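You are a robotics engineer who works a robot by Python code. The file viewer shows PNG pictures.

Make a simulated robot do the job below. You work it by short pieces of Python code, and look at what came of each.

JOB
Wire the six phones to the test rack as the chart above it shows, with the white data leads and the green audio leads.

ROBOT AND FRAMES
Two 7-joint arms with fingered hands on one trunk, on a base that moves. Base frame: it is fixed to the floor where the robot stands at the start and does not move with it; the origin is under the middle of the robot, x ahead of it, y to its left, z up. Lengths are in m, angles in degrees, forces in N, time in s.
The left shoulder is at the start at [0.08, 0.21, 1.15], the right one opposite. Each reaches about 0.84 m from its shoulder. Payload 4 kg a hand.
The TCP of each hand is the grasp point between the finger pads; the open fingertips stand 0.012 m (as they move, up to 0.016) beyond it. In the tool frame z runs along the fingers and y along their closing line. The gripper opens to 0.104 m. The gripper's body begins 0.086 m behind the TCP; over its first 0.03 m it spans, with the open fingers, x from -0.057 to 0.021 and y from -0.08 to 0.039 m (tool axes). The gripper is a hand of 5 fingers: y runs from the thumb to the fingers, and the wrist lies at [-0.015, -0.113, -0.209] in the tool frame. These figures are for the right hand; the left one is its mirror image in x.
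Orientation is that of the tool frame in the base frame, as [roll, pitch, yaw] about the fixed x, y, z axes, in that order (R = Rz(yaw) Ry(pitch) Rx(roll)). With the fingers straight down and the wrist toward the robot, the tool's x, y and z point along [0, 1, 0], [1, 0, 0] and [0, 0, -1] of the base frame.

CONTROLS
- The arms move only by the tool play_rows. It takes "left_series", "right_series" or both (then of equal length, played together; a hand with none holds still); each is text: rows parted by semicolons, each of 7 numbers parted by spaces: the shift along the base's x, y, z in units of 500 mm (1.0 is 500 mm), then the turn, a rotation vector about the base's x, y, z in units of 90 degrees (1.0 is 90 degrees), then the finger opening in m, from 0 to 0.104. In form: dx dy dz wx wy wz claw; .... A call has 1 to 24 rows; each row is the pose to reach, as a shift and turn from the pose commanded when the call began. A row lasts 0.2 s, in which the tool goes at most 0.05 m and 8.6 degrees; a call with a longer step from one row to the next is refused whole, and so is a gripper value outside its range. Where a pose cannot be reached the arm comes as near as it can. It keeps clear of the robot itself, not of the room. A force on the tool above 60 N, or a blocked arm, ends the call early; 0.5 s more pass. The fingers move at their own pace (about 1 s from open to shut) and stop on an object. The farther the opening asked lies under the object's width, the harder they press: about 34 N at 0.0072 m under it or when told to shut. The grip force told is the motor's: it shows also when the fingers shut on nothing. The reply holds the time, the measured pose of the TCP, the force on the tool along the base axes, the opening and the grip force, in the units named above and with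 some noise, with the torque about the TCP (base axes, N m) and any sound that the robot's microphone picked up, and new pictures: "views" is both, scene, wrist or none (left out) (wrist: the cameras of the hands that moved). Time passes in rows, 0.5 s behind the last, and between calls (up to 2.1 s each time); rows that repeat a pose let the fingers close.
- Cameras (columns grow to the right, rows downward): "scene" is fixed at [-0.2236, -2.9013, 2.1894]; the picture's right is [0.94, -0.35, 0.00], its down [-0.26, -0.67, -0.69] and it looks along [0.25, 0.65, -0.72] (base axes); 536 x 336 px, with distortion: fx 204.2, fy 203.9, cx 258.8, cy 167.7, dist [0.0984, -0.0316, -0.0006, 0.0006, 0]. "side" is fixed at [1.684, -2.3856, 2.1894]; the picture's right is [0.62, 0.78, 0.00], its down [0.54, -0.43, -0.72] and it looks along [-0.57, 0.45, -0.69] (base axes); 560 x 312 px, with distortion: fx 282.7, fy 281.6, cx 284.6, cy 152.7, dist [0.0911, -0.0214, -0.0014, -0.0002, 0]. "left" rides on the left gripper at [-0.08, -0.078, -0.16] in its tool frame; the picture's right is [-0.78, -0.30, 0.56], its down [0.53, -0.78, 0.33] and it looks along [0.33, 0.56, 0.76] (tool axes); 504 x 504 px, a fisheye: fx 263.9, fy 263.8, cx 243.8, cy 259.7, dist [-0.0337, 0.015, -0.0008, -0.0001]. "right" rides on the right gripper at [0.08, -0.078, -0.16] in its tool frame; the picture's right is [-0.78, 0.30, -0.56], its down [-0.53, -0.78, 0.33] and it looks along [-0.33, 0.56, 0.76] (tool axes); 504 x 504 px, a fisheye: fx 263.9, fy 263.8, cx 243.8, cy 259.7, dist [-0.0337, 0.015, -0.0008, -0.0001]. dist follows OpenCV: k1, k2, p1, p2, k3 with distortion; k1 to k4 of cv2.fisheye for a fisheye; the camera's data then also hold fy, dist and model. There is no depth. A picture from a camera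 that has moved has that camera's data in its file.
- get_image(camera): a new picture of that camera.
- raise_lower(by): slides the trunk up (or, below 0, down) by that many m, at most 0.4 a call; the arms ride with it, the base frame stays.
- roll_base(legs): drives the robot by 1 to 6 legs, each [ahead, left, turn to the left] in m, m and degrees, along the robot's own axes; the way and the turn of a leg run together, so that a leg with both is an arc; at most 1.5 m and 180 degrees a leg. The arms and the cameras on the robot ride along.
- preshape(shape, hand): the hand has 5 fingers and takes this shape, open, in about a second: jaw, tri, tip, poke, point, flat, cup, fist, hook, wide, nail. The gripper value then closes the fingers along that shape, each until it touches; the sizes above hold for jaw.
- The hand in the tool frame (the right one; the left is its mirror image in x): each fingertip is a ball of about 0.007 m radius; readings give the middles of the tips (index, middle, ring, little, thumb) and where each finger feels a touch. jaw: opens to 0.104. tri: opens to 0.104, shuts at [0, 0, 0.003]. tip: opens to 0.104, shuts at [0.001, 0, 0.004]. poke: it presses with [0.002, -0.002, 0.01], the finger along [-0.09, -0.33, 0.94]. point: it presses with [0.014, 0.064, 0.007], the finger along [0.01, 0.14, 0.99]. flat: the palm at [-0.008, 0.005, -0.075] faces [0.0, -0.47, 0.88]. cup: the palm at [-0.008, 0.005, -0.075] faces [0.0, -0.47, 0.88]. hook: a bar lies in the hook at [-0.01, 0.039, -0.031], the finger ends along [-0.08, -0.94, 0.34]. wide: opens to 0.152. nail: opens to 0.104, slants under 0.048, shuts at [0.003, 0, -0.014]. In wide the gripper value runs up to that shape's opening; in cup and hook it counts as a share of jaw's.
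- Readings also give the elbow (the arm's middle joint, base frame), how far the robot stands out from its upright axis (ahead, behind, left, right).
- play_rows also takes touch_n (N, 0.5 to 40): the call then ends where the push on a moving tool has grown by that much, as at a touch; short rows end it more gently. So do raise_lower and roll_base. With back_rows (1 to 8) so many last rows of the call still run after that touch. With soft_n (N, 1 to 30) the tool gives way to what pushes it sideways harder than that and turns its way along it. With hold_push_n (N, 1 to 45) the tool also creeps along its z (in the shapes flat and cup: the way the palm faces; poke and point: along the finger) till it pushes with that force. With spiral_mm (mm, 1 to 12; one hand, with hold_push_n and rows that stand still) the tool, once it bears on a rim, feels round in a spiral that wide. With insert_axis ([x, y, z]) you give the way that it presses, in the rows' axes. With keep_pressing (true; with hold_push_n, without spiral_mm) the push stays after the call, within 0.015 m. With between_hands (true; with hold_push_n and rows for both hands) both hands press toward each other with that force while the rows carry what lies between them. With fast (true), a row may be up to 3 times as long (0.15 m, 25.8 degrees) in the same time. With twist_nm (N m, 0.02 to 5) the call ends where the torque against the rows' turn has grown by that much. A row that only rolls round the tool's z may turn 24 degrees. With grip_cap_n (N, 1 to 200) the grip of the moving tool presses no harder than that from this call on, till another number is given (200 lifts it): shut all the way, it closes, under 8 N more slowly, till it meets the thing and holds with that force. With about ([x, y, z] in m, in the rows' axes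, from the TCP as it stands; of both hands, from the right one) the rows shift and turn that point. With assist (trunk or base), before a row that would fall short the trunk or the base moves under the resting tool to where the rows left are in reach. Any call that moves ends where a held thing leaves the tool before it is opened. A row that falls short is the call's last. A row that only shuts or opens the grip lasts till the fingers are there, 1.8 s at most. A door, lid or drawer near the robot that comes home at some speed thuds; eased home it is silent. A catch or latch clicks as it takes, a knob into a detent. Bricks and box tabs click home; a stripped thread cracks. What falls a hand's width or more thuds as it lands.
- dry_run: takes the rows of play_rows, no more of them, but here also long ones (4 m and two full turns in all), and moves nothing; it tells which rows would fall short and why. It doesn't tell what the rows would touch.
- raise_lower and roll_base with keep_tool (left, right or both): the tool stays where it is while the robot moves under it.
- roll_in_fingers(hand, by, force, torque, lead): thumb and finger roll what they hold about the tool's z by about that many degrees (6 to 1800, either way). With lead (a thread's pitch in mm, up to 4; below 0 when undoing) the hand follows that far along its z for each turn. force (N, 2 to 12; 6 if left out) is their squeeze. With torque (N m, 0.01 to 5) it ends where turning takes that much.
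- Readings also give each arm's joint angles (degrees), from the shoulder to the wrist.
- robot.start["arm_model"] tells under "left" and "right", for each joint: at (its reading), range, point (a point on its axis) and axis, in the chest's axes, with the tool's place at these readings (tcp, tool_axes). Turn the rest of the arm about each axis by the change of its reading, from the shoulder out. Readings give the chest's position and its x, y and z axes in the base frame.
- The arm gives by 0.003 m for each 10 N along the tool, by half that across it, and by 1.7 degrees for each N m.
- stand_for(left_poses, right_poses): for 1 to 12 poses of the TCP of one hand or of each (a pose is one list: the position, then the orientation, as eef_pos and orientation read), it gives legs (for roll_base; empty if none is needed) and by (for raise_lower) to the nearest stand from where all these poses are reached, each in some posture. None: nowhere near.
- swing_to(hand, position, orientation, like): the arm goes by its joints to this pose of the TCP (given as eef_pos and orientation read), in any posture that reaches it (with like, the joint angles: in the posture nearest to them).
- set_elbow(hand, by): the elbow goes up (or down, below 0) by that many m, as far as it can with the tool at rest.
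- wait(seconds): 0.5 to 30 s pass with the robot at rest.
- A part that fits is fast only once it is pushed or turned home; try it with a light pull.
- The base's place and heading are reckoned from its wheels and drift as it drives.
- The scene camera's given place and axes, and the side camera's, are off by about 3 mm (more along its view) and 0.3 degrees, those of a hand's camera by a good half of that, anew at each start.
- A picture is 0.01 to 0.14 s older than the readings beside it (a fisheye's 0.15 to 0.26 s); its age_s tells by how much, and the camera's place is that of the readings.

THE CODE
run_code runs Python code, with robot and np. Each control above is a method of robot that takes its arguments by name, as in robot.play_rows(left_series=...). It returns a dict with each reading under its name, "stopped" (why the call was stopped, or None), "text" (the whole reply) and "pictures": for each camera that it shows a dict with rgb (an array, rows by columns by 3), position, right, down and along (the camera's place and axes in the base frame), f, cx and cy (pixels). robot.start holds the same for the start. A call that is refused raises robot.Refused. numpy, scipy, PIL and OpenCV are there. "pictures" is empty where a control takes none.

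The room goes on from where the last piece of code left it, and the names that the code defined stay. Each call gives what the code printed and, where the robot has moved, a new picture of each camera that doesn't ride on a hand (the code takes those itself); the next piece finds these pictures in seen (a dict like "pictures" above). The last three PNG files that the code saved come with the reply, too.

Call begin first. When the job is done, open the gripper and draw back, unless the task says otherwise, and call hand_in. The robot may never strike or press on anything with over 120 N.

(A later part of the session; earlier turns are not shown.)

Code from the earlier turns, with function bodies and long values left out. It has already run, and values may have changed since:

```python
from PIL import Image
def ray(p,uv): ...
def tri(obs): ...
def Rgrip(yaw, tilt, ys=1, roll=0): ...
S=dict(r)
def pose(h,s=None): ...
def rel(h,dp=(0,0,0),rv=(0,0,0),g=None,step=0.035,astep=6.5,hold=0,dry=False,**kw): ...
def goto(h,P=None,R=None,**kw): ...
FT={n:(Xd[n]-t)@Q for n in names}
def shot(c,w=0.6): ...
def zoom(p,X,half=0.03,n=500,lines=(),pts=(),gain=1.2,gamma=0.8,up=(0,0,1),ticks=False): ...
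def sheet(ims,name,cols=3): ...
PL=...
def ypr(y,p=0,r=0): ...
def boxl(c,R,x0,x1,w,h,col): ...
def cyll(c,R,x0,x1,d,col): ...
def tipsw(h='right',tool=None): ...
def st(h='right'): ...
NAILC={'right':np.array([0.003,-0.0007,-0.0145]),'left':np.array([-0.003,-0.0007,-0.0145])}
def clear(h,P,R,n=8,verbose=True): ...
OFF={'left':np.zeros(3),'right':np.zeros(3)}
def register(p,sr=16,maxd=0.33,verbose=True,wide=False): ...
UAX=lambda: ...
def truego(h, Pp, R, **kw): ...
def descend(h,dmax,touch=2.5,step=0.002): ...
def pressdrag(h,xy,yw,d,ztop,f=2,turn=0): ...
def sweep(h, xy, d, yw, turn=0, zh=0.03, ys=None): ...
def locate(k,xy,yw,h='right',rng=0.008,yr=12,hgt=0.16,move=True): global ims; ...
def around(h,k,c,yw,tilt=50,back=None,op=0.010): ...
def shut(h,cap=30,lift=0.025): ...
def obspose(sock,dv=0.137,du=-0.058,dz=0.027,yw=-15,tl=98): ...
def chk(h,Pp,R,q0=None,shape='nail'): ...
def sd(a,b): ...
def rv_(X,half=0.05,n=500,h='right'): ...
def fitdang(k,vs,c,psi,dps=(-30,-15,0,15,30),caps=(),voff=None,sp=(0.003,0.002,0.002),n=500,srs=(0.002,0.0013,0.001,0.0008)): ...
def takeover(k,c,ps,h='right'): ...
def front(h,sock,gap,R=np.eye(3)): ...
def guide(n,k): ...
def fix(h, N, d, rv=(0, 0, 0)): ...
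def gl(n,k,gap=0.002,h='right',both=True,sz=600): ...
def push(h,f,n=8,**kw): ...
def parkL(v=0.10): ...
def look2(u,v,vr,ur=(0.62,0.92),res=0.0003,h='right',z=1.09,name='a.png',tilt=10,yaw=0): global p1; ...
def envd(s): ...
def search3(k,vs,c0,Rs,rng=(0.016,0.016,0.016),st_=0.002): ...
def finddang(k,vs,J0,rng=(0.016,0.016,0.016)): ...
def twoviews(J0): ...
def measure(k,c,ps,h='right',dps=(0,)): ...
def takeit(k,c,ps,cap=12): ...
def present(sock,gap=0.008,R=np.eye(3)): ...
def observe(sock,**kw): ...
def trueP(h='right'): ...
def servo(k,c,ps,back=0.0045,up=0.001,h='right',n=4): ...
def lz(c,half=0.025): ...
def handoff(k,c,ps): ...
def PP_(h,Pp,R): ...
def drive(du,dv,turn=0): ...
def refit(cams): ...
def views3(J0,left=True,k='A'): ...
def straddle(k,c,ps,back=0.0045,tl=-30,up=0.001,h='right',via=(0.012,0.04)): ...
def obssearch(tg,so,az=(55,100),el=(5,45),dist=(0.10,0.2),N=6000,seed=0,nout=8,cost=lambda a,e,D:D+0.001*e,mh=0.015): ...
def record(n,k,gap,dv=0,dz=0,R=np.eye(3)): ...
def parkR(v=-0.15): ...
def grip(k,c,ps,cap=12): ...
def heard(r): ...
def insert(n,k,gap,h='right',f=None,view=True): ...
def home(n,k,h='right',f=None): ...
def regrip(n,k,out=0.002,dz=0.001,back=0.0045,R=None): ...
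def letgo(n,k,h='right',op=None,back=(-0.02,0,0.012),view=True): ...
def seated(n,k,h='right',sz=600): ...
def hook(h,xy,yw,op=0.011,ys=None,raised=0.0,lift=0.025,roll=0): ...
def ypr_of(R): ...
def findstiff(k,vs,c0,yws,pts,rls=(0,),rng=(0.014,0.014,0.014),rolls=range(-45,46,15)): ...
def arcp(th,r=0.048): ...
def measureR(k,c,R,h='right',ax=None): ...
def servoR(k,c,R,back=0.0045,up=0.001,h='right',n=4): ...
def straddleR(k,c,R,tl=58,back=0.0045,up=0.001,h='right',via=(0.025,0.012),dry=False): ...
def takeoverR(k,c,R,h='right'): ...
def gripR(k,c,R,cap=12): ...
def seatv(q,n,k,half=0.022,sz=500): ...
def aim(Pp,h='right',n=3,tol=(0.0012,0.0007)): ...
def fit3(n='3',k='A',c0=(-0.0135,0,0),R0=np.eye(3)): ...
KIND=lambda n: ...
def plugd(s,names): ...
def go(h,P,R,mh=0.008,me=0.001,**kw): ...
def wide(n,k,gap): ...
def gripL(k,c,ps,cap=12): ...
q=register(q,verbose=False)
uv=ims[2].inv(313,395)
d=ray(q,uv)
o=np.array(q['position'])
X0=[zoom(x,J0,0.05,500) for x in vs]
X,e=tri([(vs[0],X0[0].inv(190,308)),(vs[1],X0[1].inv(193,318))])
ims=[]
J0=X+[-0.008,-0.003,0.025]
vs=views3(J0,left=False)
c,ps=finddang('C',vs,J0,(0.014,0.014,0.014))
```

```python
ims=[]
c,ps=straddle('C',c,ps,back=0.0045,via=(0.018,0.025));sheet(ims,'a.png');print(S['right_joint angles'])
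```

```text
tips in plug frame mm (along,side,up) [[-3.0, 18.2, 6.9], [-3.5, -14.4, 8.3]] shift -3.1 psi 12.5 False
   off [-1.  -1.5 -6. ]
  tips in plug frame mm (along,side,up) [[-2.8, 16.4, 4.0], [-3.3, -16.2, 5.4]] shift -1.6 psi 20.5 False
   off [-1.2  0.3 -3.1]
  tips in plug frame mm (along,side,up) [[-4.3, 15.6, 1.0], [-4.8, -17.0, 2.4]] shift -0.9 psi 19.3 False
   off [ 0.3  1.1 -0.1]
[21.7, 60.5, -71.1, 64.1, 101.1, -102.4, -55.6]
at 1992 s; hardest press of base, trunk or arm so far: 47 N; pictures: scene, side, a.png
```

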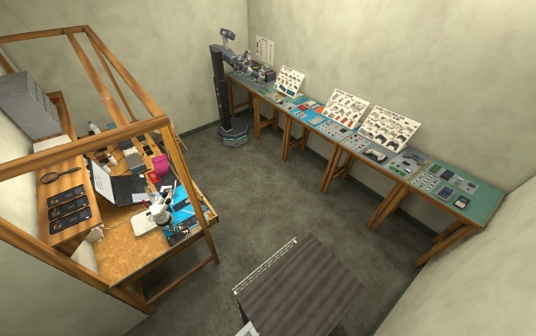

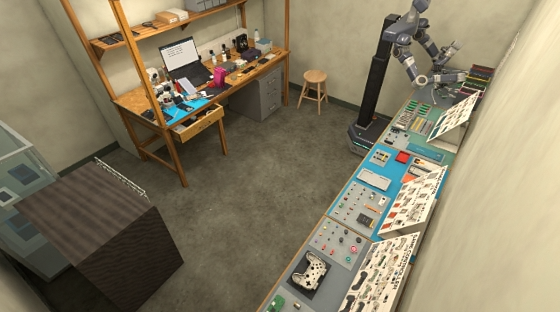

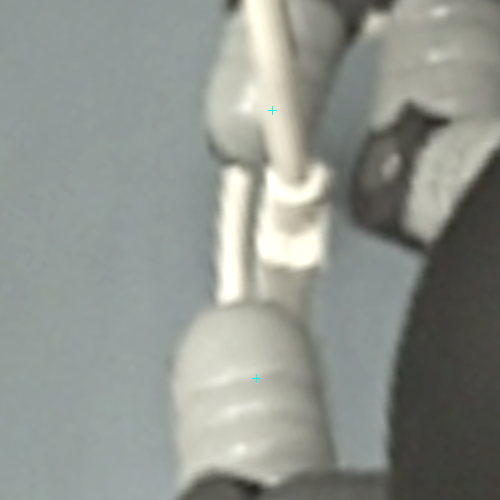

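```python
ims=[]
def nudge(c,R,up=0,side=0,along=0,h='right',k='C'):
    if up or side or along: rel(h,R@np.array([along,side,up])*1e-3,step=0.004,hold=2)
    p=shot(h,0.6);Pn=p['tool'][0]+p['tool'][1]@NAILC[h];X=Pn+R[:,0]*0.0045
    ims.append(zoom(p,X,0.022,600,gain=1.15,pts=tipsw(h,p['tool']),lines=boxl(X-R[:,2]*0.0005,R,-PL[k]['L']/2,PL[k]['L']/2,PL[k]['W'],PL[k]['H'],(255,0,0))));return register(p,verbose=False)
R=ypr(ps,90,0);p=nudge(c,R,up=4.0);sheet(ims,'a.png')
```

```text
at 1994 s; hardest press of base, trunk or arm so far: 47 N; pictures: scene, side, a.png
```

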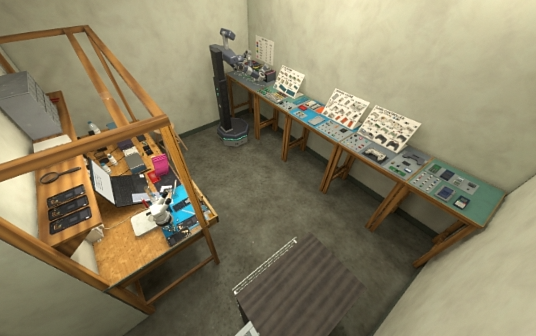

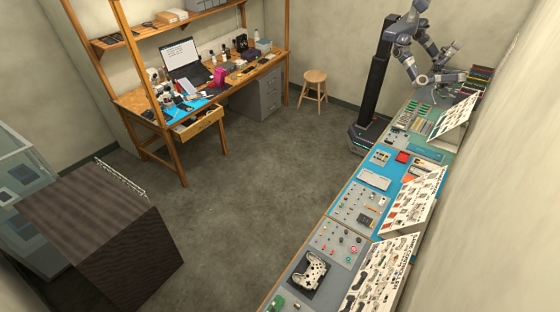

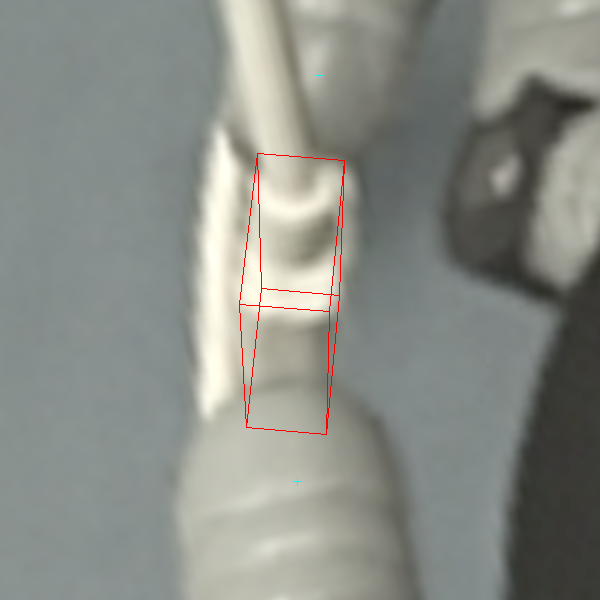

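```python
ims=[]
gripL('C',c,ps,10);p=nudge(c,R);sheet(ims,'a.png')
```

```text
p [ 0.733  -0.2576  0.9027] F [0.3 0.  0. ] w 0.008 gf 5.2 tips [0.0041, 0.0101, -0.0126] [0.0027, -0.013, -0.0157] touch [[0.0041, 0.0048, -0.0142], None, None, None, [0.0032, -0.0076, -0.0146]]
  p [ 0.733  -0.2577  0.9027] F [0.1 0.2 0.1] w 0.0071 gf 10.4 tips [0.0048, 0.0103, -0.0126] [0.0028, -0.013, -0.0156] touch [[0.0021, 0.0044, -0.0116], None, None, None, [0.0014, -0.0072, -0.0123]]
  in tool [ 2.2 -0.8 -9.7]
at 1998 s; hardest press of base, trunk or arm so far: 47 N; pictures: scene, side, a.png
```

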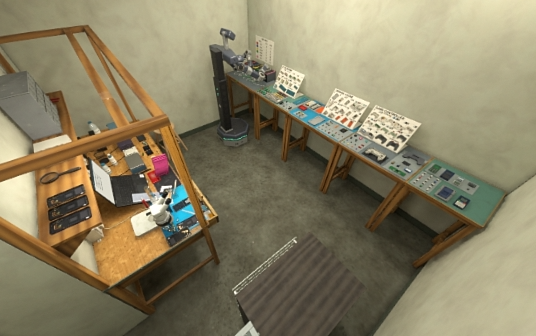

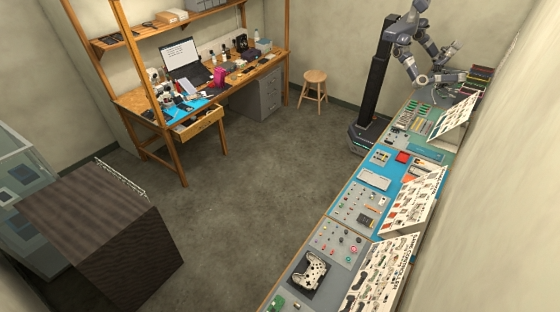

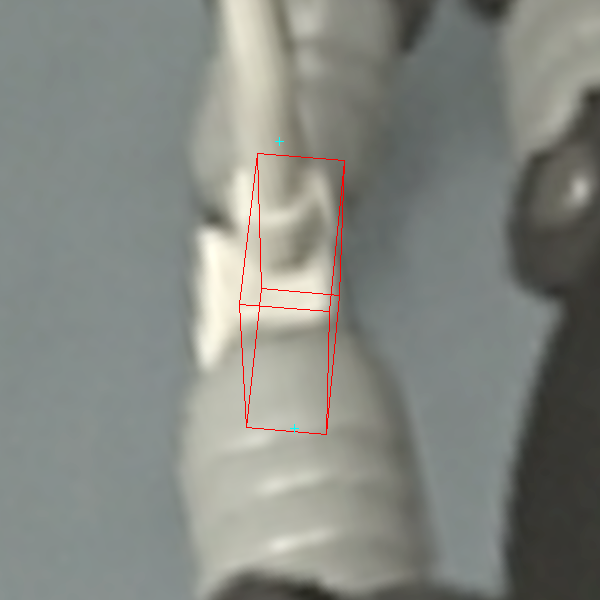

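```python
ims=[]
def relcord(P,R,up=(0,0.0,0.06)):
    truego('left',P,R,step=0.012);rel('left',g=0.07,hold=3);Pl,Rl=pose('left');go('left',Pl+up,Rl);rv_(trueP('left')+[0,0,-0.03],0.10,600,h='left')
relcord([0.65,-0.20,0.94],Rgrip(-30,8,-1));p=nudge(c,R);st();sheet(ims,'a.png')
```

```text
p [ 0.733  -0.2576  0.9026] F [-0.2  0.1  0.1] w 0.0065 gf 10.0 tips [0.0034, 0.0099, -0.0127] [0.0032, -0.0127, -0.0143] touch [[0.0018, 0.0054, -0.0121], None, None, None, [0.002, -0.0071, -0.0128]]
at 2005 s; hardest press of base, trunk or arm so far: 47 N; pictures: scene, side, a.png
```

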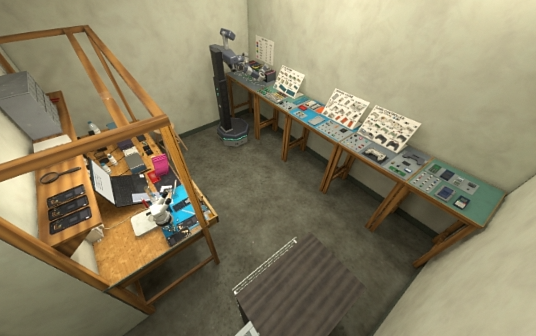

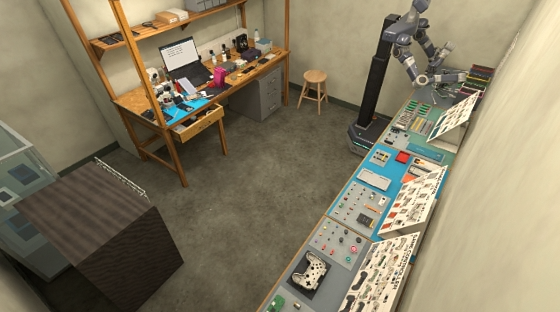

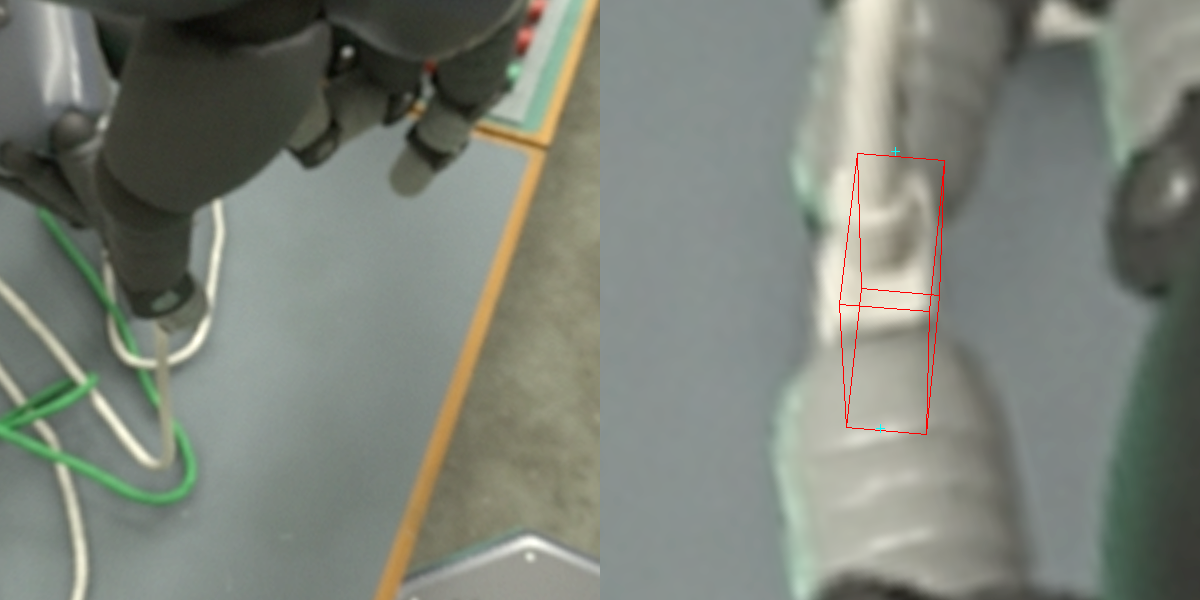

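```python
ims=[]
go('left',np.array([0.72,-0.08,1.02]),Rgrip(-10,40,-1),g=0.022)
P,Rt=front('right','pinkC',0.06);go('right',P+[-0.02,0,0.0],Rt,step=0.012,astep=6)
present('pinkC',0.008)
go('left',np.array([0.88,-0.12,1.08]),Rgrip(-10,75,-1))
observe('pinkC',dv=0.135,du=-0.06,dz=0.03)
gl('pinkC','C',0.008);sheet(ims,'a.png');print(FT['pinkC'])
```

```text
clear right {'rack': 0.019}
  p [ 0.8916 -0.2822  0.9589] F [-0.8 -0.5 -0.4] w 0.0065 gf 9.7 tips [0.0034, 0.0099, -0.0127] [0.0044, -0.0125, -0.0148] touch [[0.0028, 0.0044, -0.0108], None, None, None, [0.0026, -0.0078, -0.0134]]
  reg True True
  p [ 0.8916 -0.2823  0.9588] F [-0.   0.5  0.2] w 0.0065 gf 10.7 tips [0.0034, 0.0099, -0.0127] [0.0044, -0.0125, -0.0148] touch [[0.003, 0.0054, -0.0119], None, None, None, [0.0029, -0.0081, -0.0126]]
[ 0.9078 -0.2808  0.9622]
at 2022 s; hardest press of base, trunk or arm so far: 47 N; pictures: scene, side, a.png
```

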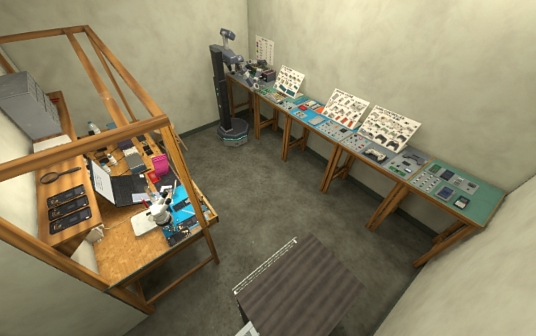

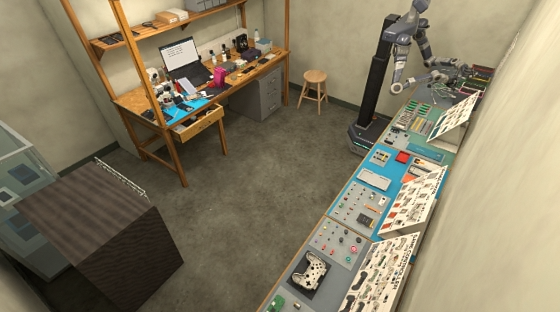

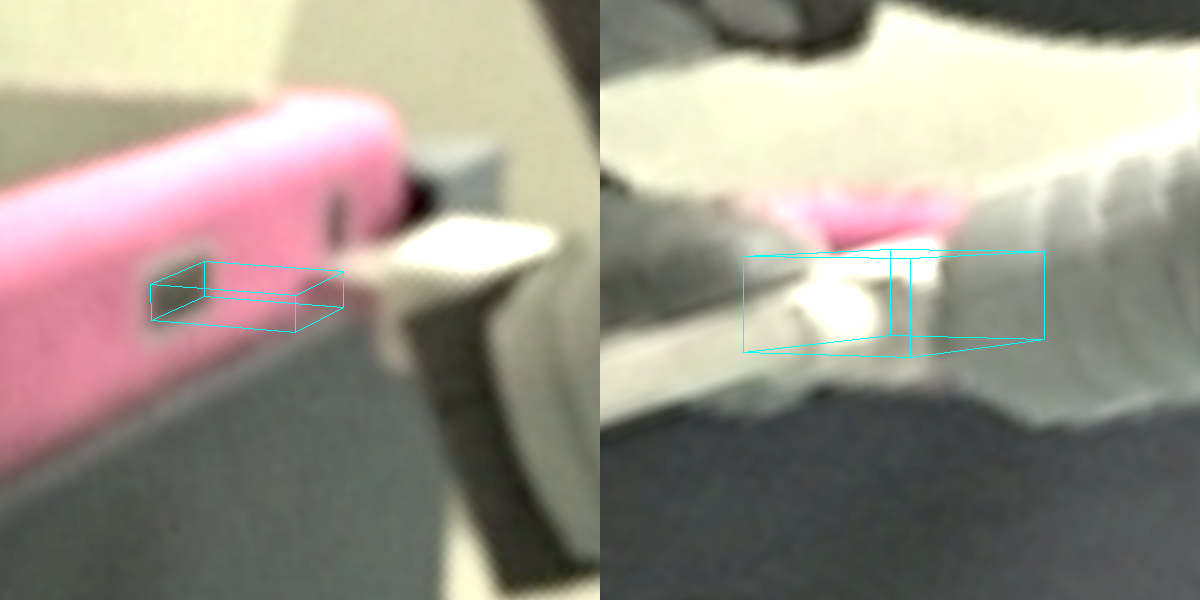

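```python
ims=[]
def gl(n,k,gap=0.002,h='right',both=True,sz=600,gain=None):
    gain=gain or (1.1 if len(n)>1 else 2.0)
    oh='left' if h=='right' else 'right';d=PL[k];q=register(shot(oh,0.5),verbose=False);gl.q=q;c=FT[n]+[-gap-d['l']-d['L']/2,0,0]
    B=(cyll(c,np.eye(3),-d['L']/2,d['L']/2,d['W'],(0,255,255)) if k=='J' else boxl(c,np.eye(3),-d['L']/2,d['L']/2,d['W'],d['H'],(0,255,255)))
    ims.append(zoom(q,FT[n]+[-0.008,0,0],0.018,sz,gain=gain,gamma=1 if len(n)>1 else 0.8,lines=guide(n,k)+([(l[0],l[1],(255,0,0)) for l in B] if k=='C' else [])))
    if both:
        p=register(shot(h,0.5),verbose=False);gl.p=p
        ims.append(zoom(p,c,0.02,sz,gain=gain,gamma=1 if len(n)>1 else 0.8,lines=B));print('  reg',q['ok'],p['ok'])
    st(h)
Pl,Rl=obspose('pinkC',dv=0.115,du=-0.036,dz=0.05,tl=88);print(clear('left',Pl,Rl,verbose=False));go('left',Pl,Rl,hold=1)
gl('pinkC','C',0.008);ims.append(Image.fromarray(gl.q['rgb']).resize((600,600)));sheet(ims,'a.png')
```

```text
{'rack': np.float64(0.03833127836364556), 'table': np.float64(0.06453367464659121), 'wall': np.float64(0.04936611825506521), 'board': np.float64(0.19534783665363845), 'board2': np.float64(0.17735980052525752), 'bits': np.float64(0.26029313199147275), 'plugs': np.float64(0.08227608924008042), 'hand': np.float64(0.022820955653481266)}
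  reg True True
  p [ 0.8918 -0.282   0.9587] F [ 0.2 -0.2 -0.7] w 0.0065 gf 10.3 tips [0.0034, 0.0099, -0.0127] [0.0044, -0.0125, -0.0148] touch [[0.003, 0.0053, -0.0121], None, None, None, [0.0023, -0.0078, -0.0129]]
at 2024 s; hardest press of base, trunk or arm so far: 47 N; pictures: scene, side, a.png
```

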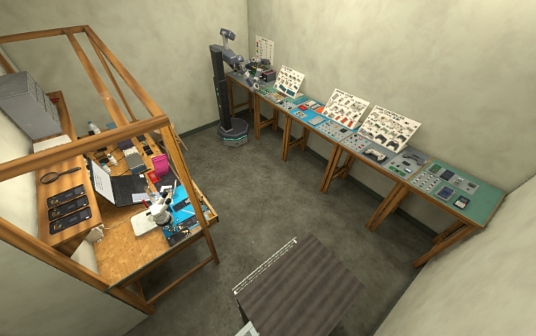

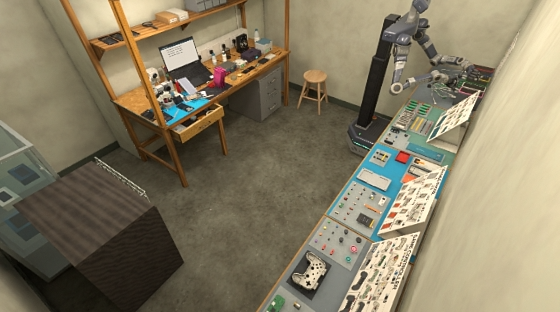

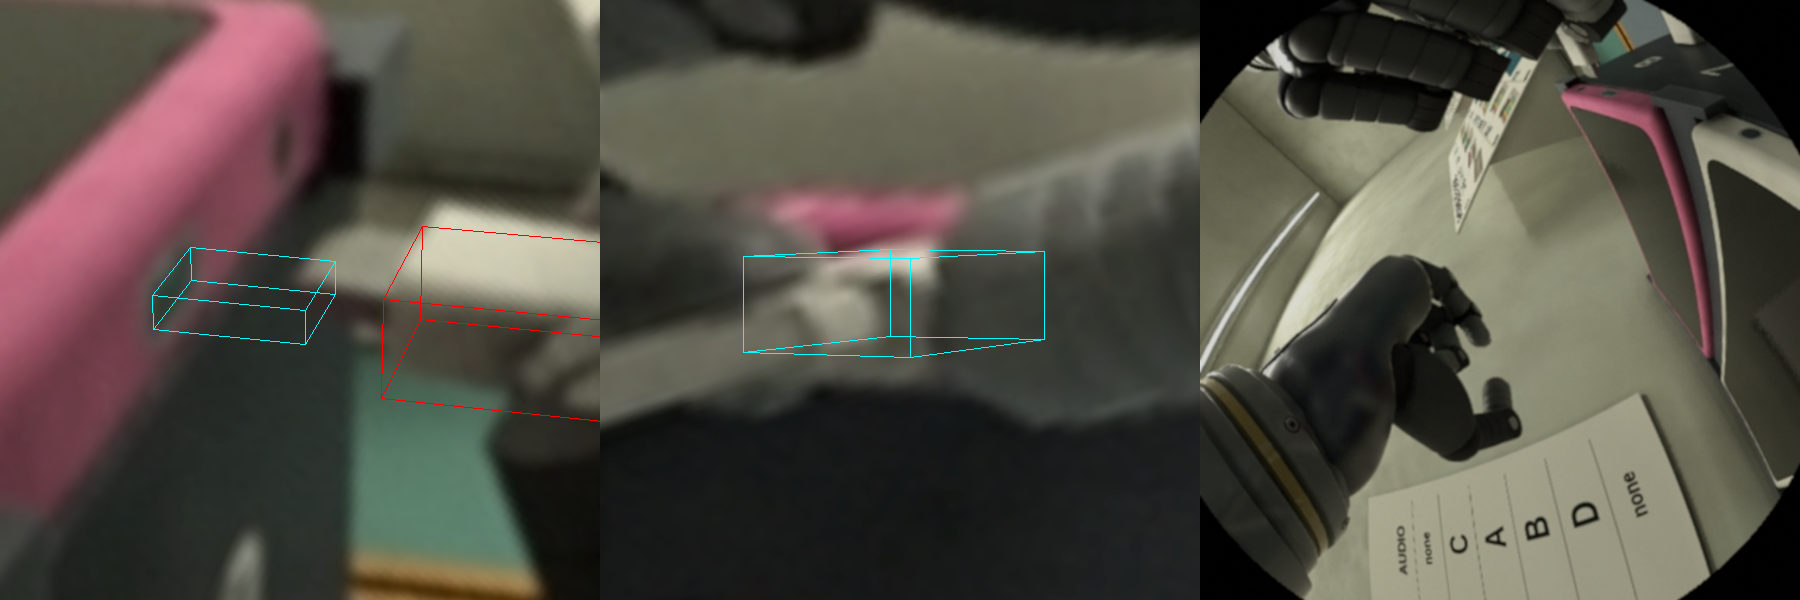

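```python
ims=[]
fix('right',FT['pinkC']+[-0.008,-0.002,0.001],(3,2.2,-0.9),(0,5,1.5));gl('pinkC','C',0.005,gain=1.3);sheet(ims,'a.png')
```

```text
reg True True
  p [ 0.893  -0.2796  0.9587] F [-0.1  0.2 -0.2] w 0.007 gf 10.0 tips [0.0023, 0.0098, -0.0133] [0.0035, -0.0134, -0.0155] touch [[0.0015, 0.0049, -0.0122], None, None, None, [0.0028, -0.0076, -0.0129]]
at 2026 s; hardest press of base, trunk or arm so far: 47 N; pictures: scene, side, a.png
```

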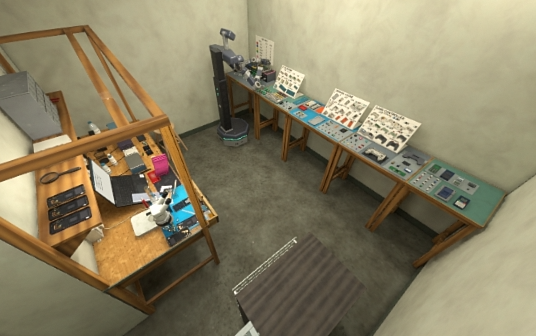

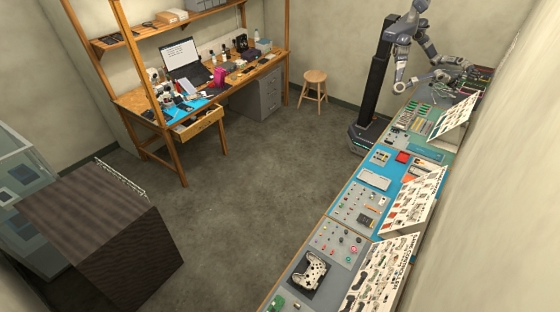

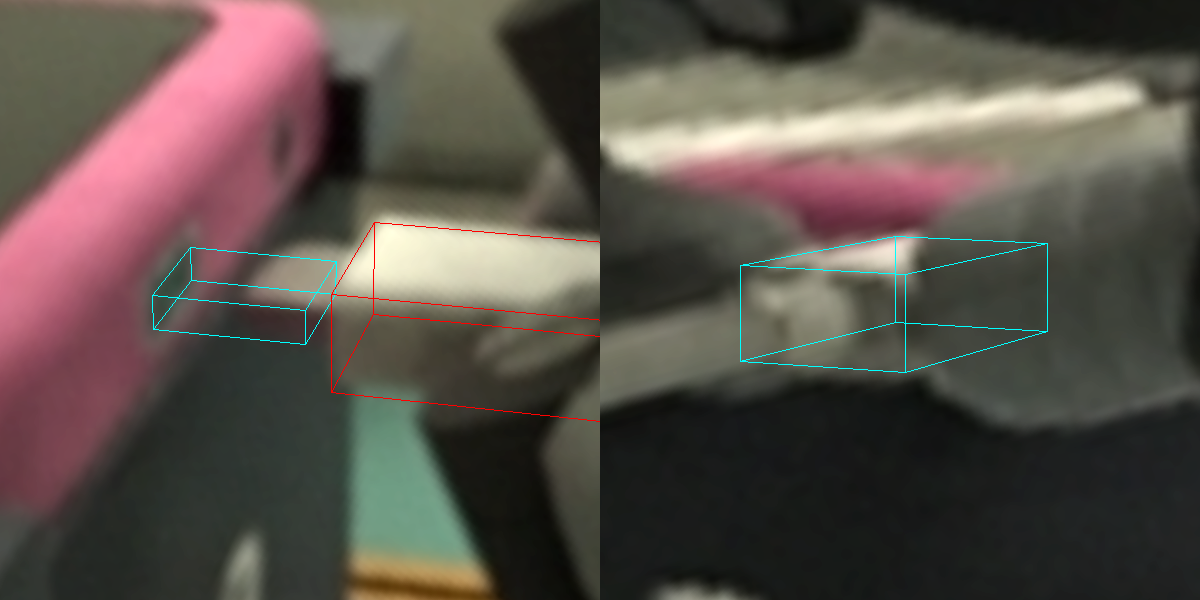

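```python
ims=[]
fix('right',FT['pinkC']+[-0.005,0,0],(2.8,0.3,-0.2));gl('pinkC','C',0.002,gain=1.4);sheet(ims,'a.png')
```

```text
reg True True
  p [ 0.8965 -0.2806  0.9592] F [-0.2 -0.1  0.1] w 0.007 gf 9.9 tips [0.0023, 0.0098, -0.0133] [0.0035, -0.0134, -0.0155] touch [[0.0026, 0.0054, -0.0123], None, None, None, [0.0022, -0.0069, -0.0129]]
at 2028 s; hardest press of base, trunk or arm so far: 47 N; pictures: scene, side, a.png
```

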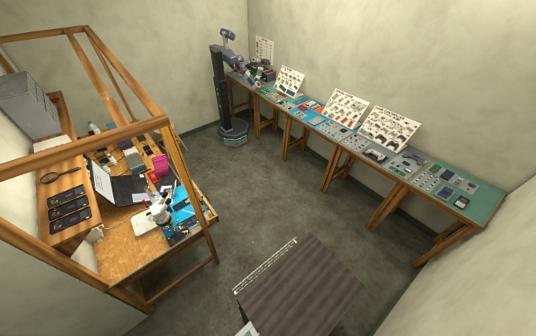

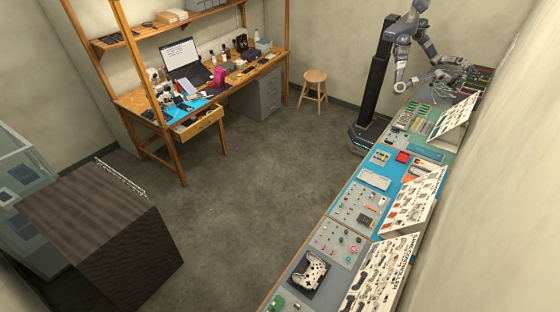

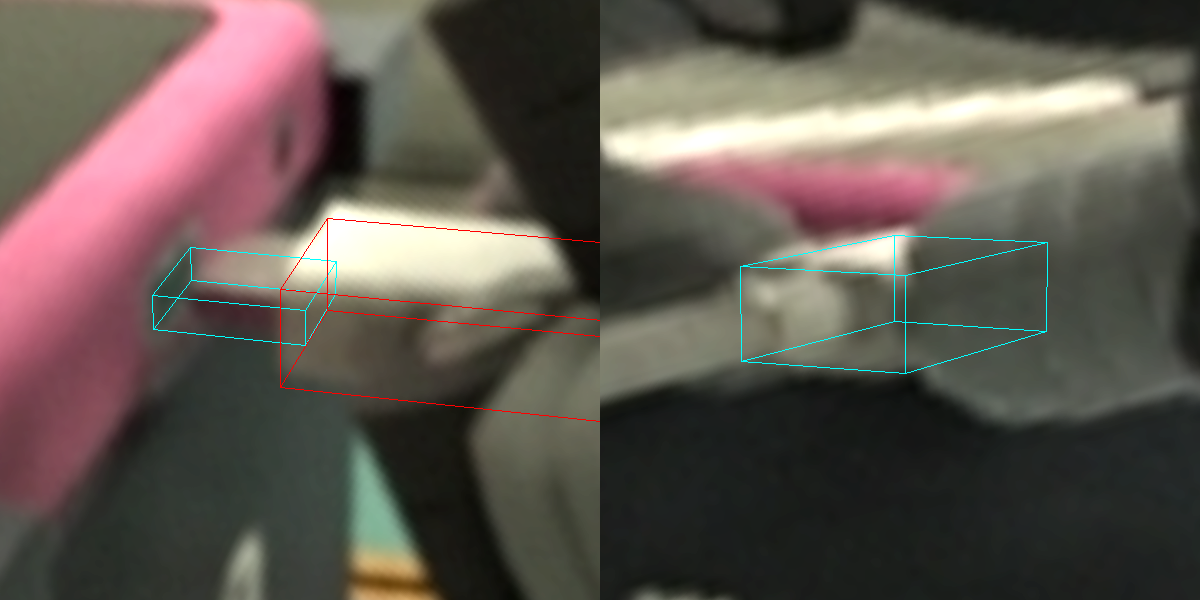

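```python
ims=[]
fix('right',FT['pinkC']+[-0.002,0,0],(0,0,-0.6))
P0=trueP();r=push('right',2.5,8);print((trueP()-P0)*1e3);gl('pinkC','C',-0.002,gain=1.4);sheet(ims,'a.png')
```

```text
push 2.5 moved mm [3.8 0.1 0.6] F [-1.2 -0.  -0.1] w 0.0074 gf 10.0
[3.2413 1.5015 0.3837]
  reg True True
  p [ 0.8993 -0.28    0.958 ] F [-1.8  0.1  0.3] w 0.0074 gf 10.2 tips [0.0023, 0.0098, -0.0133] [0.0035, -0.0134, -0.0155] touch [[0.0018, 0.0051, -0.0118], None, None, None, [0.0022, -0.0073, -0.0125]]
at 2033 s; hardest press of base, trunk or arm so far: 47 N; pictures: scene, side, a.png
```

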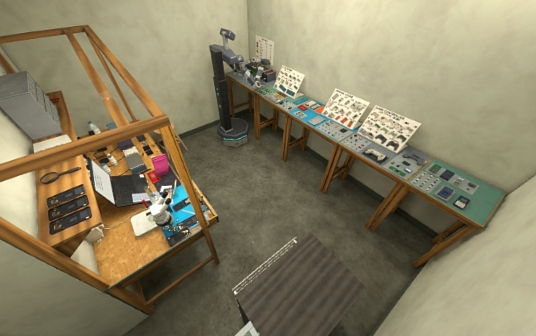

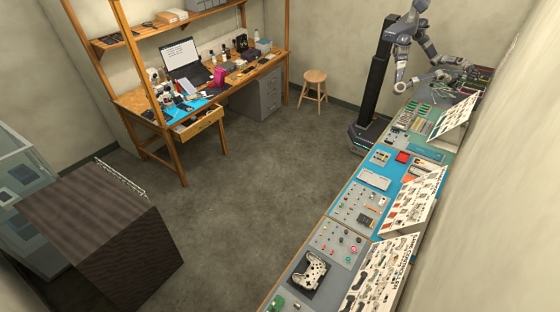

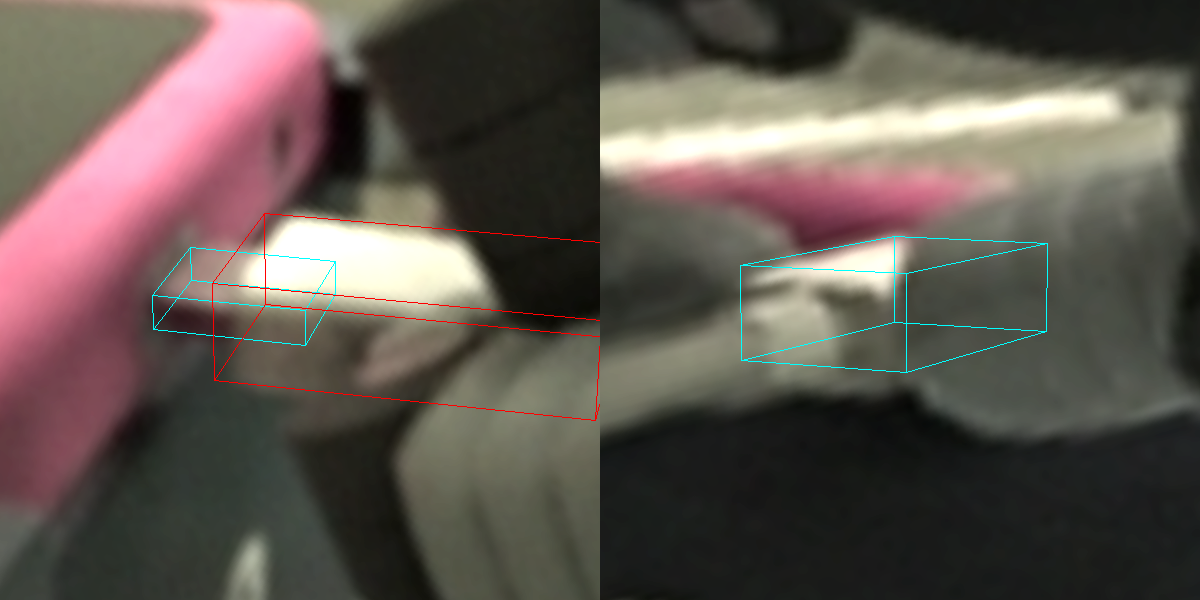

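```python
ims=[]
P0=trueP();r=rel('right',[0,-0.0003,0.0007],step=0.0002,hold=6,hold_push_n=5,insert_axis=UAX(),grip_cap_n=16);print((trueP()-P0)*1e3);gl('pinkC','C',-0.004,gain=1.4);sheet(ims,'a.png')
```

```text
[ 6.11   -1.6723 -1.1397]
  reg True True
  p [ 0.9061 -0.2796  0.9584] F [-0.4  0.4  1.2] w 0.0065 gf 16.3 tips [0.0042, 0.0093, -0.0144] [0.0056, -0.0123, -0.0158] touch [[0.003, 0.0064, -0.0141], None, None, None, [0.0058, -0.0068, -0.0156]]
at 2037 s; hardest press of base, trunk or arm so far: 47 N; pictures: scene, side, a.png
```

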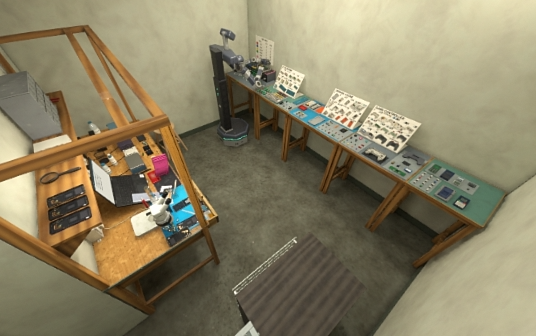

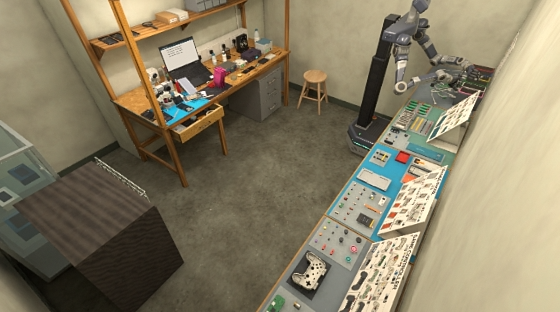

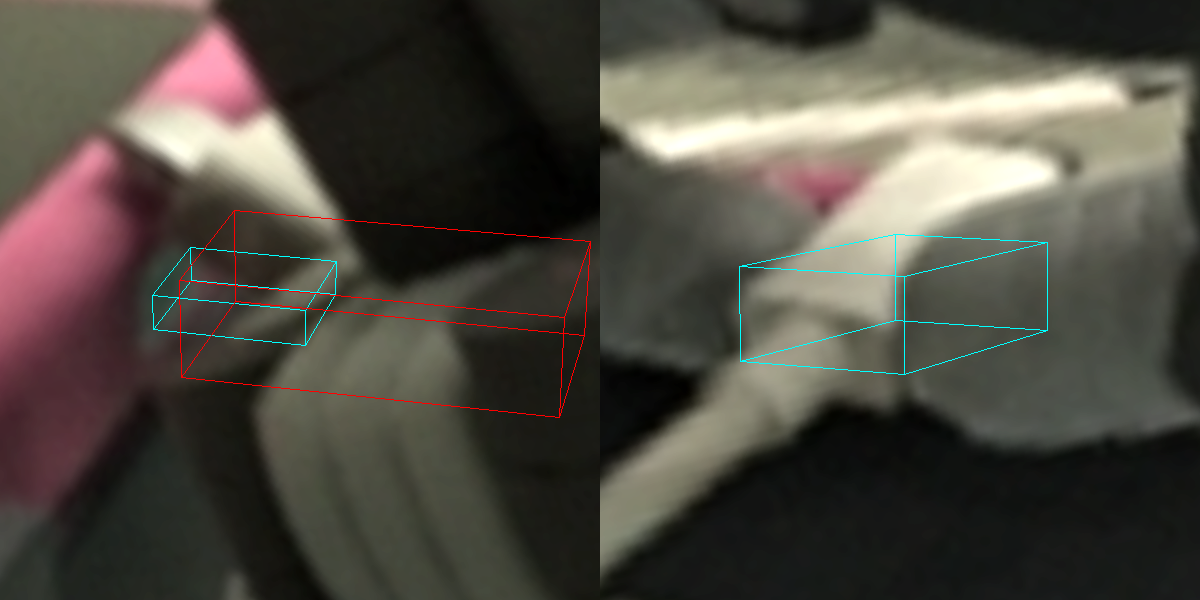

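```python
ims=[]
rel('right',[-0.014,0,0.002],step=0.005,grip_cap_n=11,hold=1);st()
Pn=pose('right')[0]+pose('right')[1]@NAILC['right']+OFF['right'];print(Pn)
fix('right',Pn,(0,0,-1),(0,26,0));gl('pinkC','C',0.008,gain=1.4);ims.append(zoom(gl.p,FT['pinkC']+[-0.01,0,0],0.03,600,gain=1.2,gamma=1,lines=guide('pinkC','C')));sheet(ims,'a.png')
```

```text
p [ 0.8909 -0.2802  0.9602] F [ 0.4 -0.7  0.2] w 0.0064 gf 11.4 tips [0.005, 0.009, -0.0133] [0.0056, -0.0122, -0.0149] touch [[0.004, 0.0046, -0.0129], None, None, None, [0.0049, -0.0075, -0.015]]
[ 0.8776 -0.2805  0.9658]
  reg True True
  p [ 0.8909 -0.2802  0.9546] F [-0.3 -0.1  0. ] w 0.0064 gf 11.1 tips [0.005, 0.009, -0.0133] [0.0056, -0.0122, -0.0149] touch [[0.0039, 0.0053, -0.0134], None, None, None, [0.0039, -0.0062, -0.0151]]
at 2041 s; hardest press of base, trunk or arm so far: 47 N; pictures: scene, side, a.png
```

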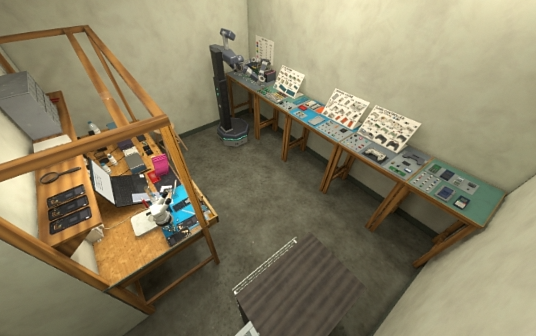

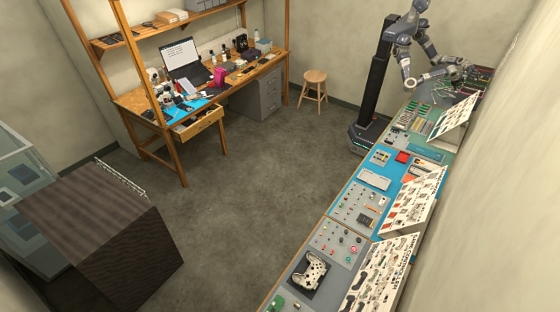

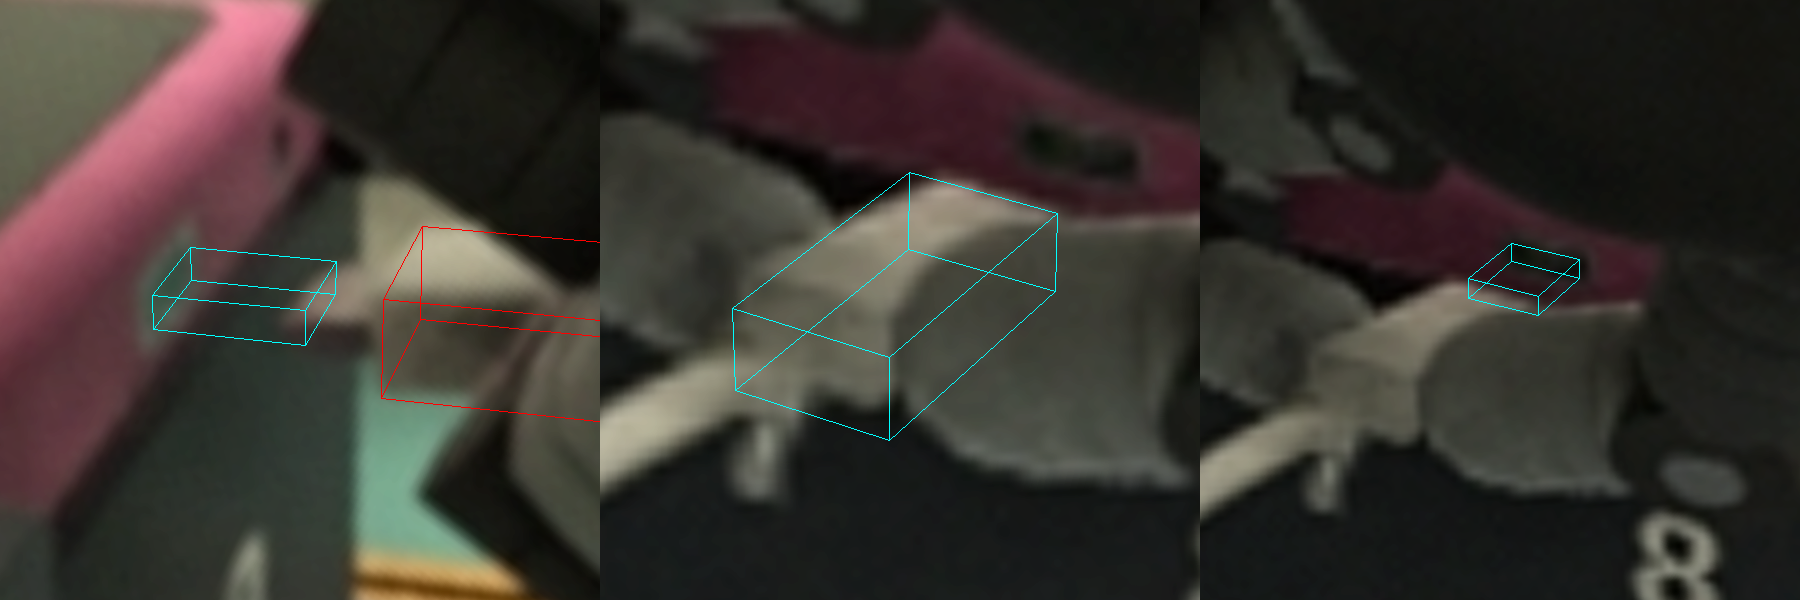

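```python
def avg(cam,n=4):
    p=shot(cam,0.5);acc=p['rgb'].astype(np.float32)
    for i in range(n-1): acc+=robot.get_image(camera=cam)['pictures'][cam]['rgb']
    p=dict(p);p['rgb']=np.clip(acc/n+0.5,0,255).astype(np.uint8);q=register(p,verbose=False);return q
def zauto(p,X,half,n=700,lines=(),pts=(),pc=99.0,gamma=0.75):
    a=np.array(zoom(p,X,half,100,gain=1,gamma=1));g=min(4,235/max(30,np.percentile(a.max(2),pc)));return zoom(p,X,half,n,lines=lines,pts=pts,gain=g,gamma=gamma)
def body(n,k,gap,col=(255,0,0)):
    d=PL[k];c=FT[n]+[-gap-d['l']-d['L']/2,0,0]
    return cyll(c,np.eye(3),-d['L']/2,d['L']/2,d['W'],col) if k=='J' else boxl(c,np.eye(3),-d['L']/2,d['L']/2,d['W'],d['H'],col)
def gl2(n,k,gap,sz=700,raw=False,half=0.0175):
    q=avg('left');p=avg('right');gl.q,gl.p=q,p;L=guide(n,k)+body(n,k,gap)
    for x,X in ((q,FT[n]+[-0.009,0,0]),(p,FT[n]+[-0.013-max(gap,0)/2,0,0])): ims.append(zauto(x,X,half,sz,lines=L))
    if raw:
        for x,X in ((q,FT[n]+[-0.009,0,0]),(p,FT[n]+[-0.013-max(gap,0)/2,0,0])): ims.append(zauto(x,X,half,sz))
    print('  reg',q['ok'],p['ok']);st()
ims=[];gl2('pinkC','C',0.008,raw=True);sheet(ims,'a.png',2)
```

```text
reg True True
  p [ 0.891  -0.2803  0.9546] F [-0.4  0.3 -0.2] w 0.006 gf 11.0 tips [0.005, 0.009, -0.0133] [0.0031, -0.0133, -0.0152] touch [[0.0041, 0.0049, -0.0124], None, None, None, [0.0034, -0.0071, -0.0138]]
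at 2042 s; hardest press of base, trunk or arm so far: 47 N; pictures: scene, side, a.png
```

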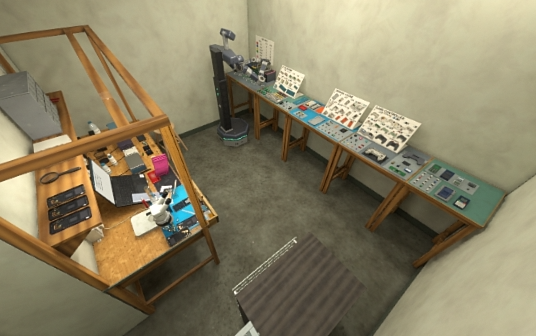

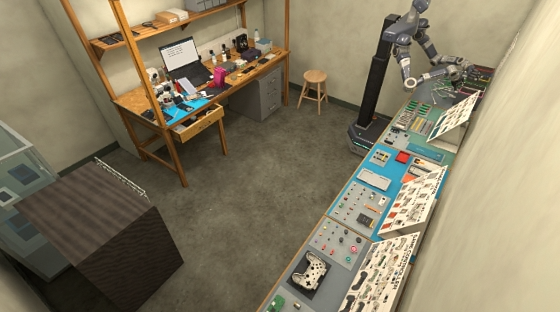

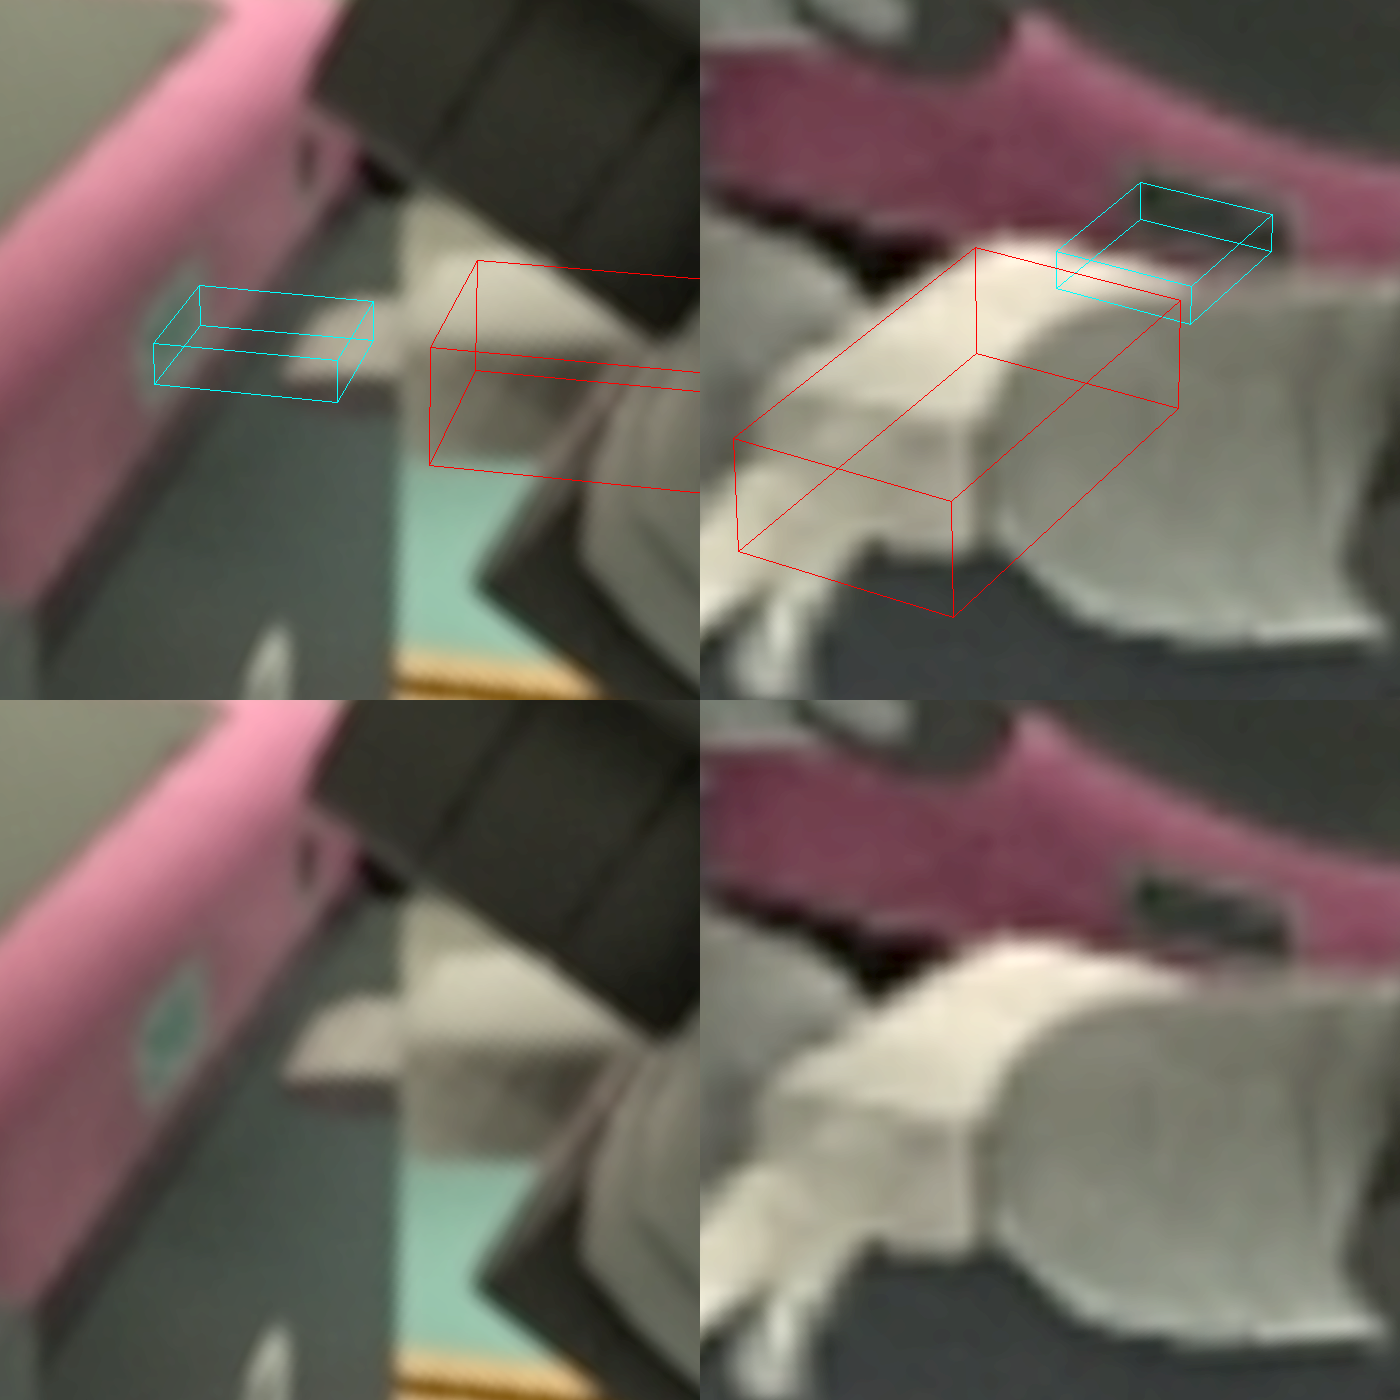

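```python
ims=[]
fix('right',FT['pinkC']+[-0.0068,-0.001,0],(4,0.6,0.3),(0,-5.3,0));gl2('pinkC','C',0.003,raw=True);sheet(ims,'a.png',2)
```

```text
reg True True
  p [ 0.8944 -0.2791  0.9538] F [-0.   0.5 -0.1] w 0.0063 gf 11.4 tips [0.005, 0.009, -0.0133] [0.0037, -0.0135, -0.0147] touch [[0.0035, 0.0044, -0.0124], None, None, None, [0.0041, -0.0074, -0.0147]]
at 2044 s; hardest press of base, trunk or arm so far: 47 N; pictures: scene, side, a.png
```

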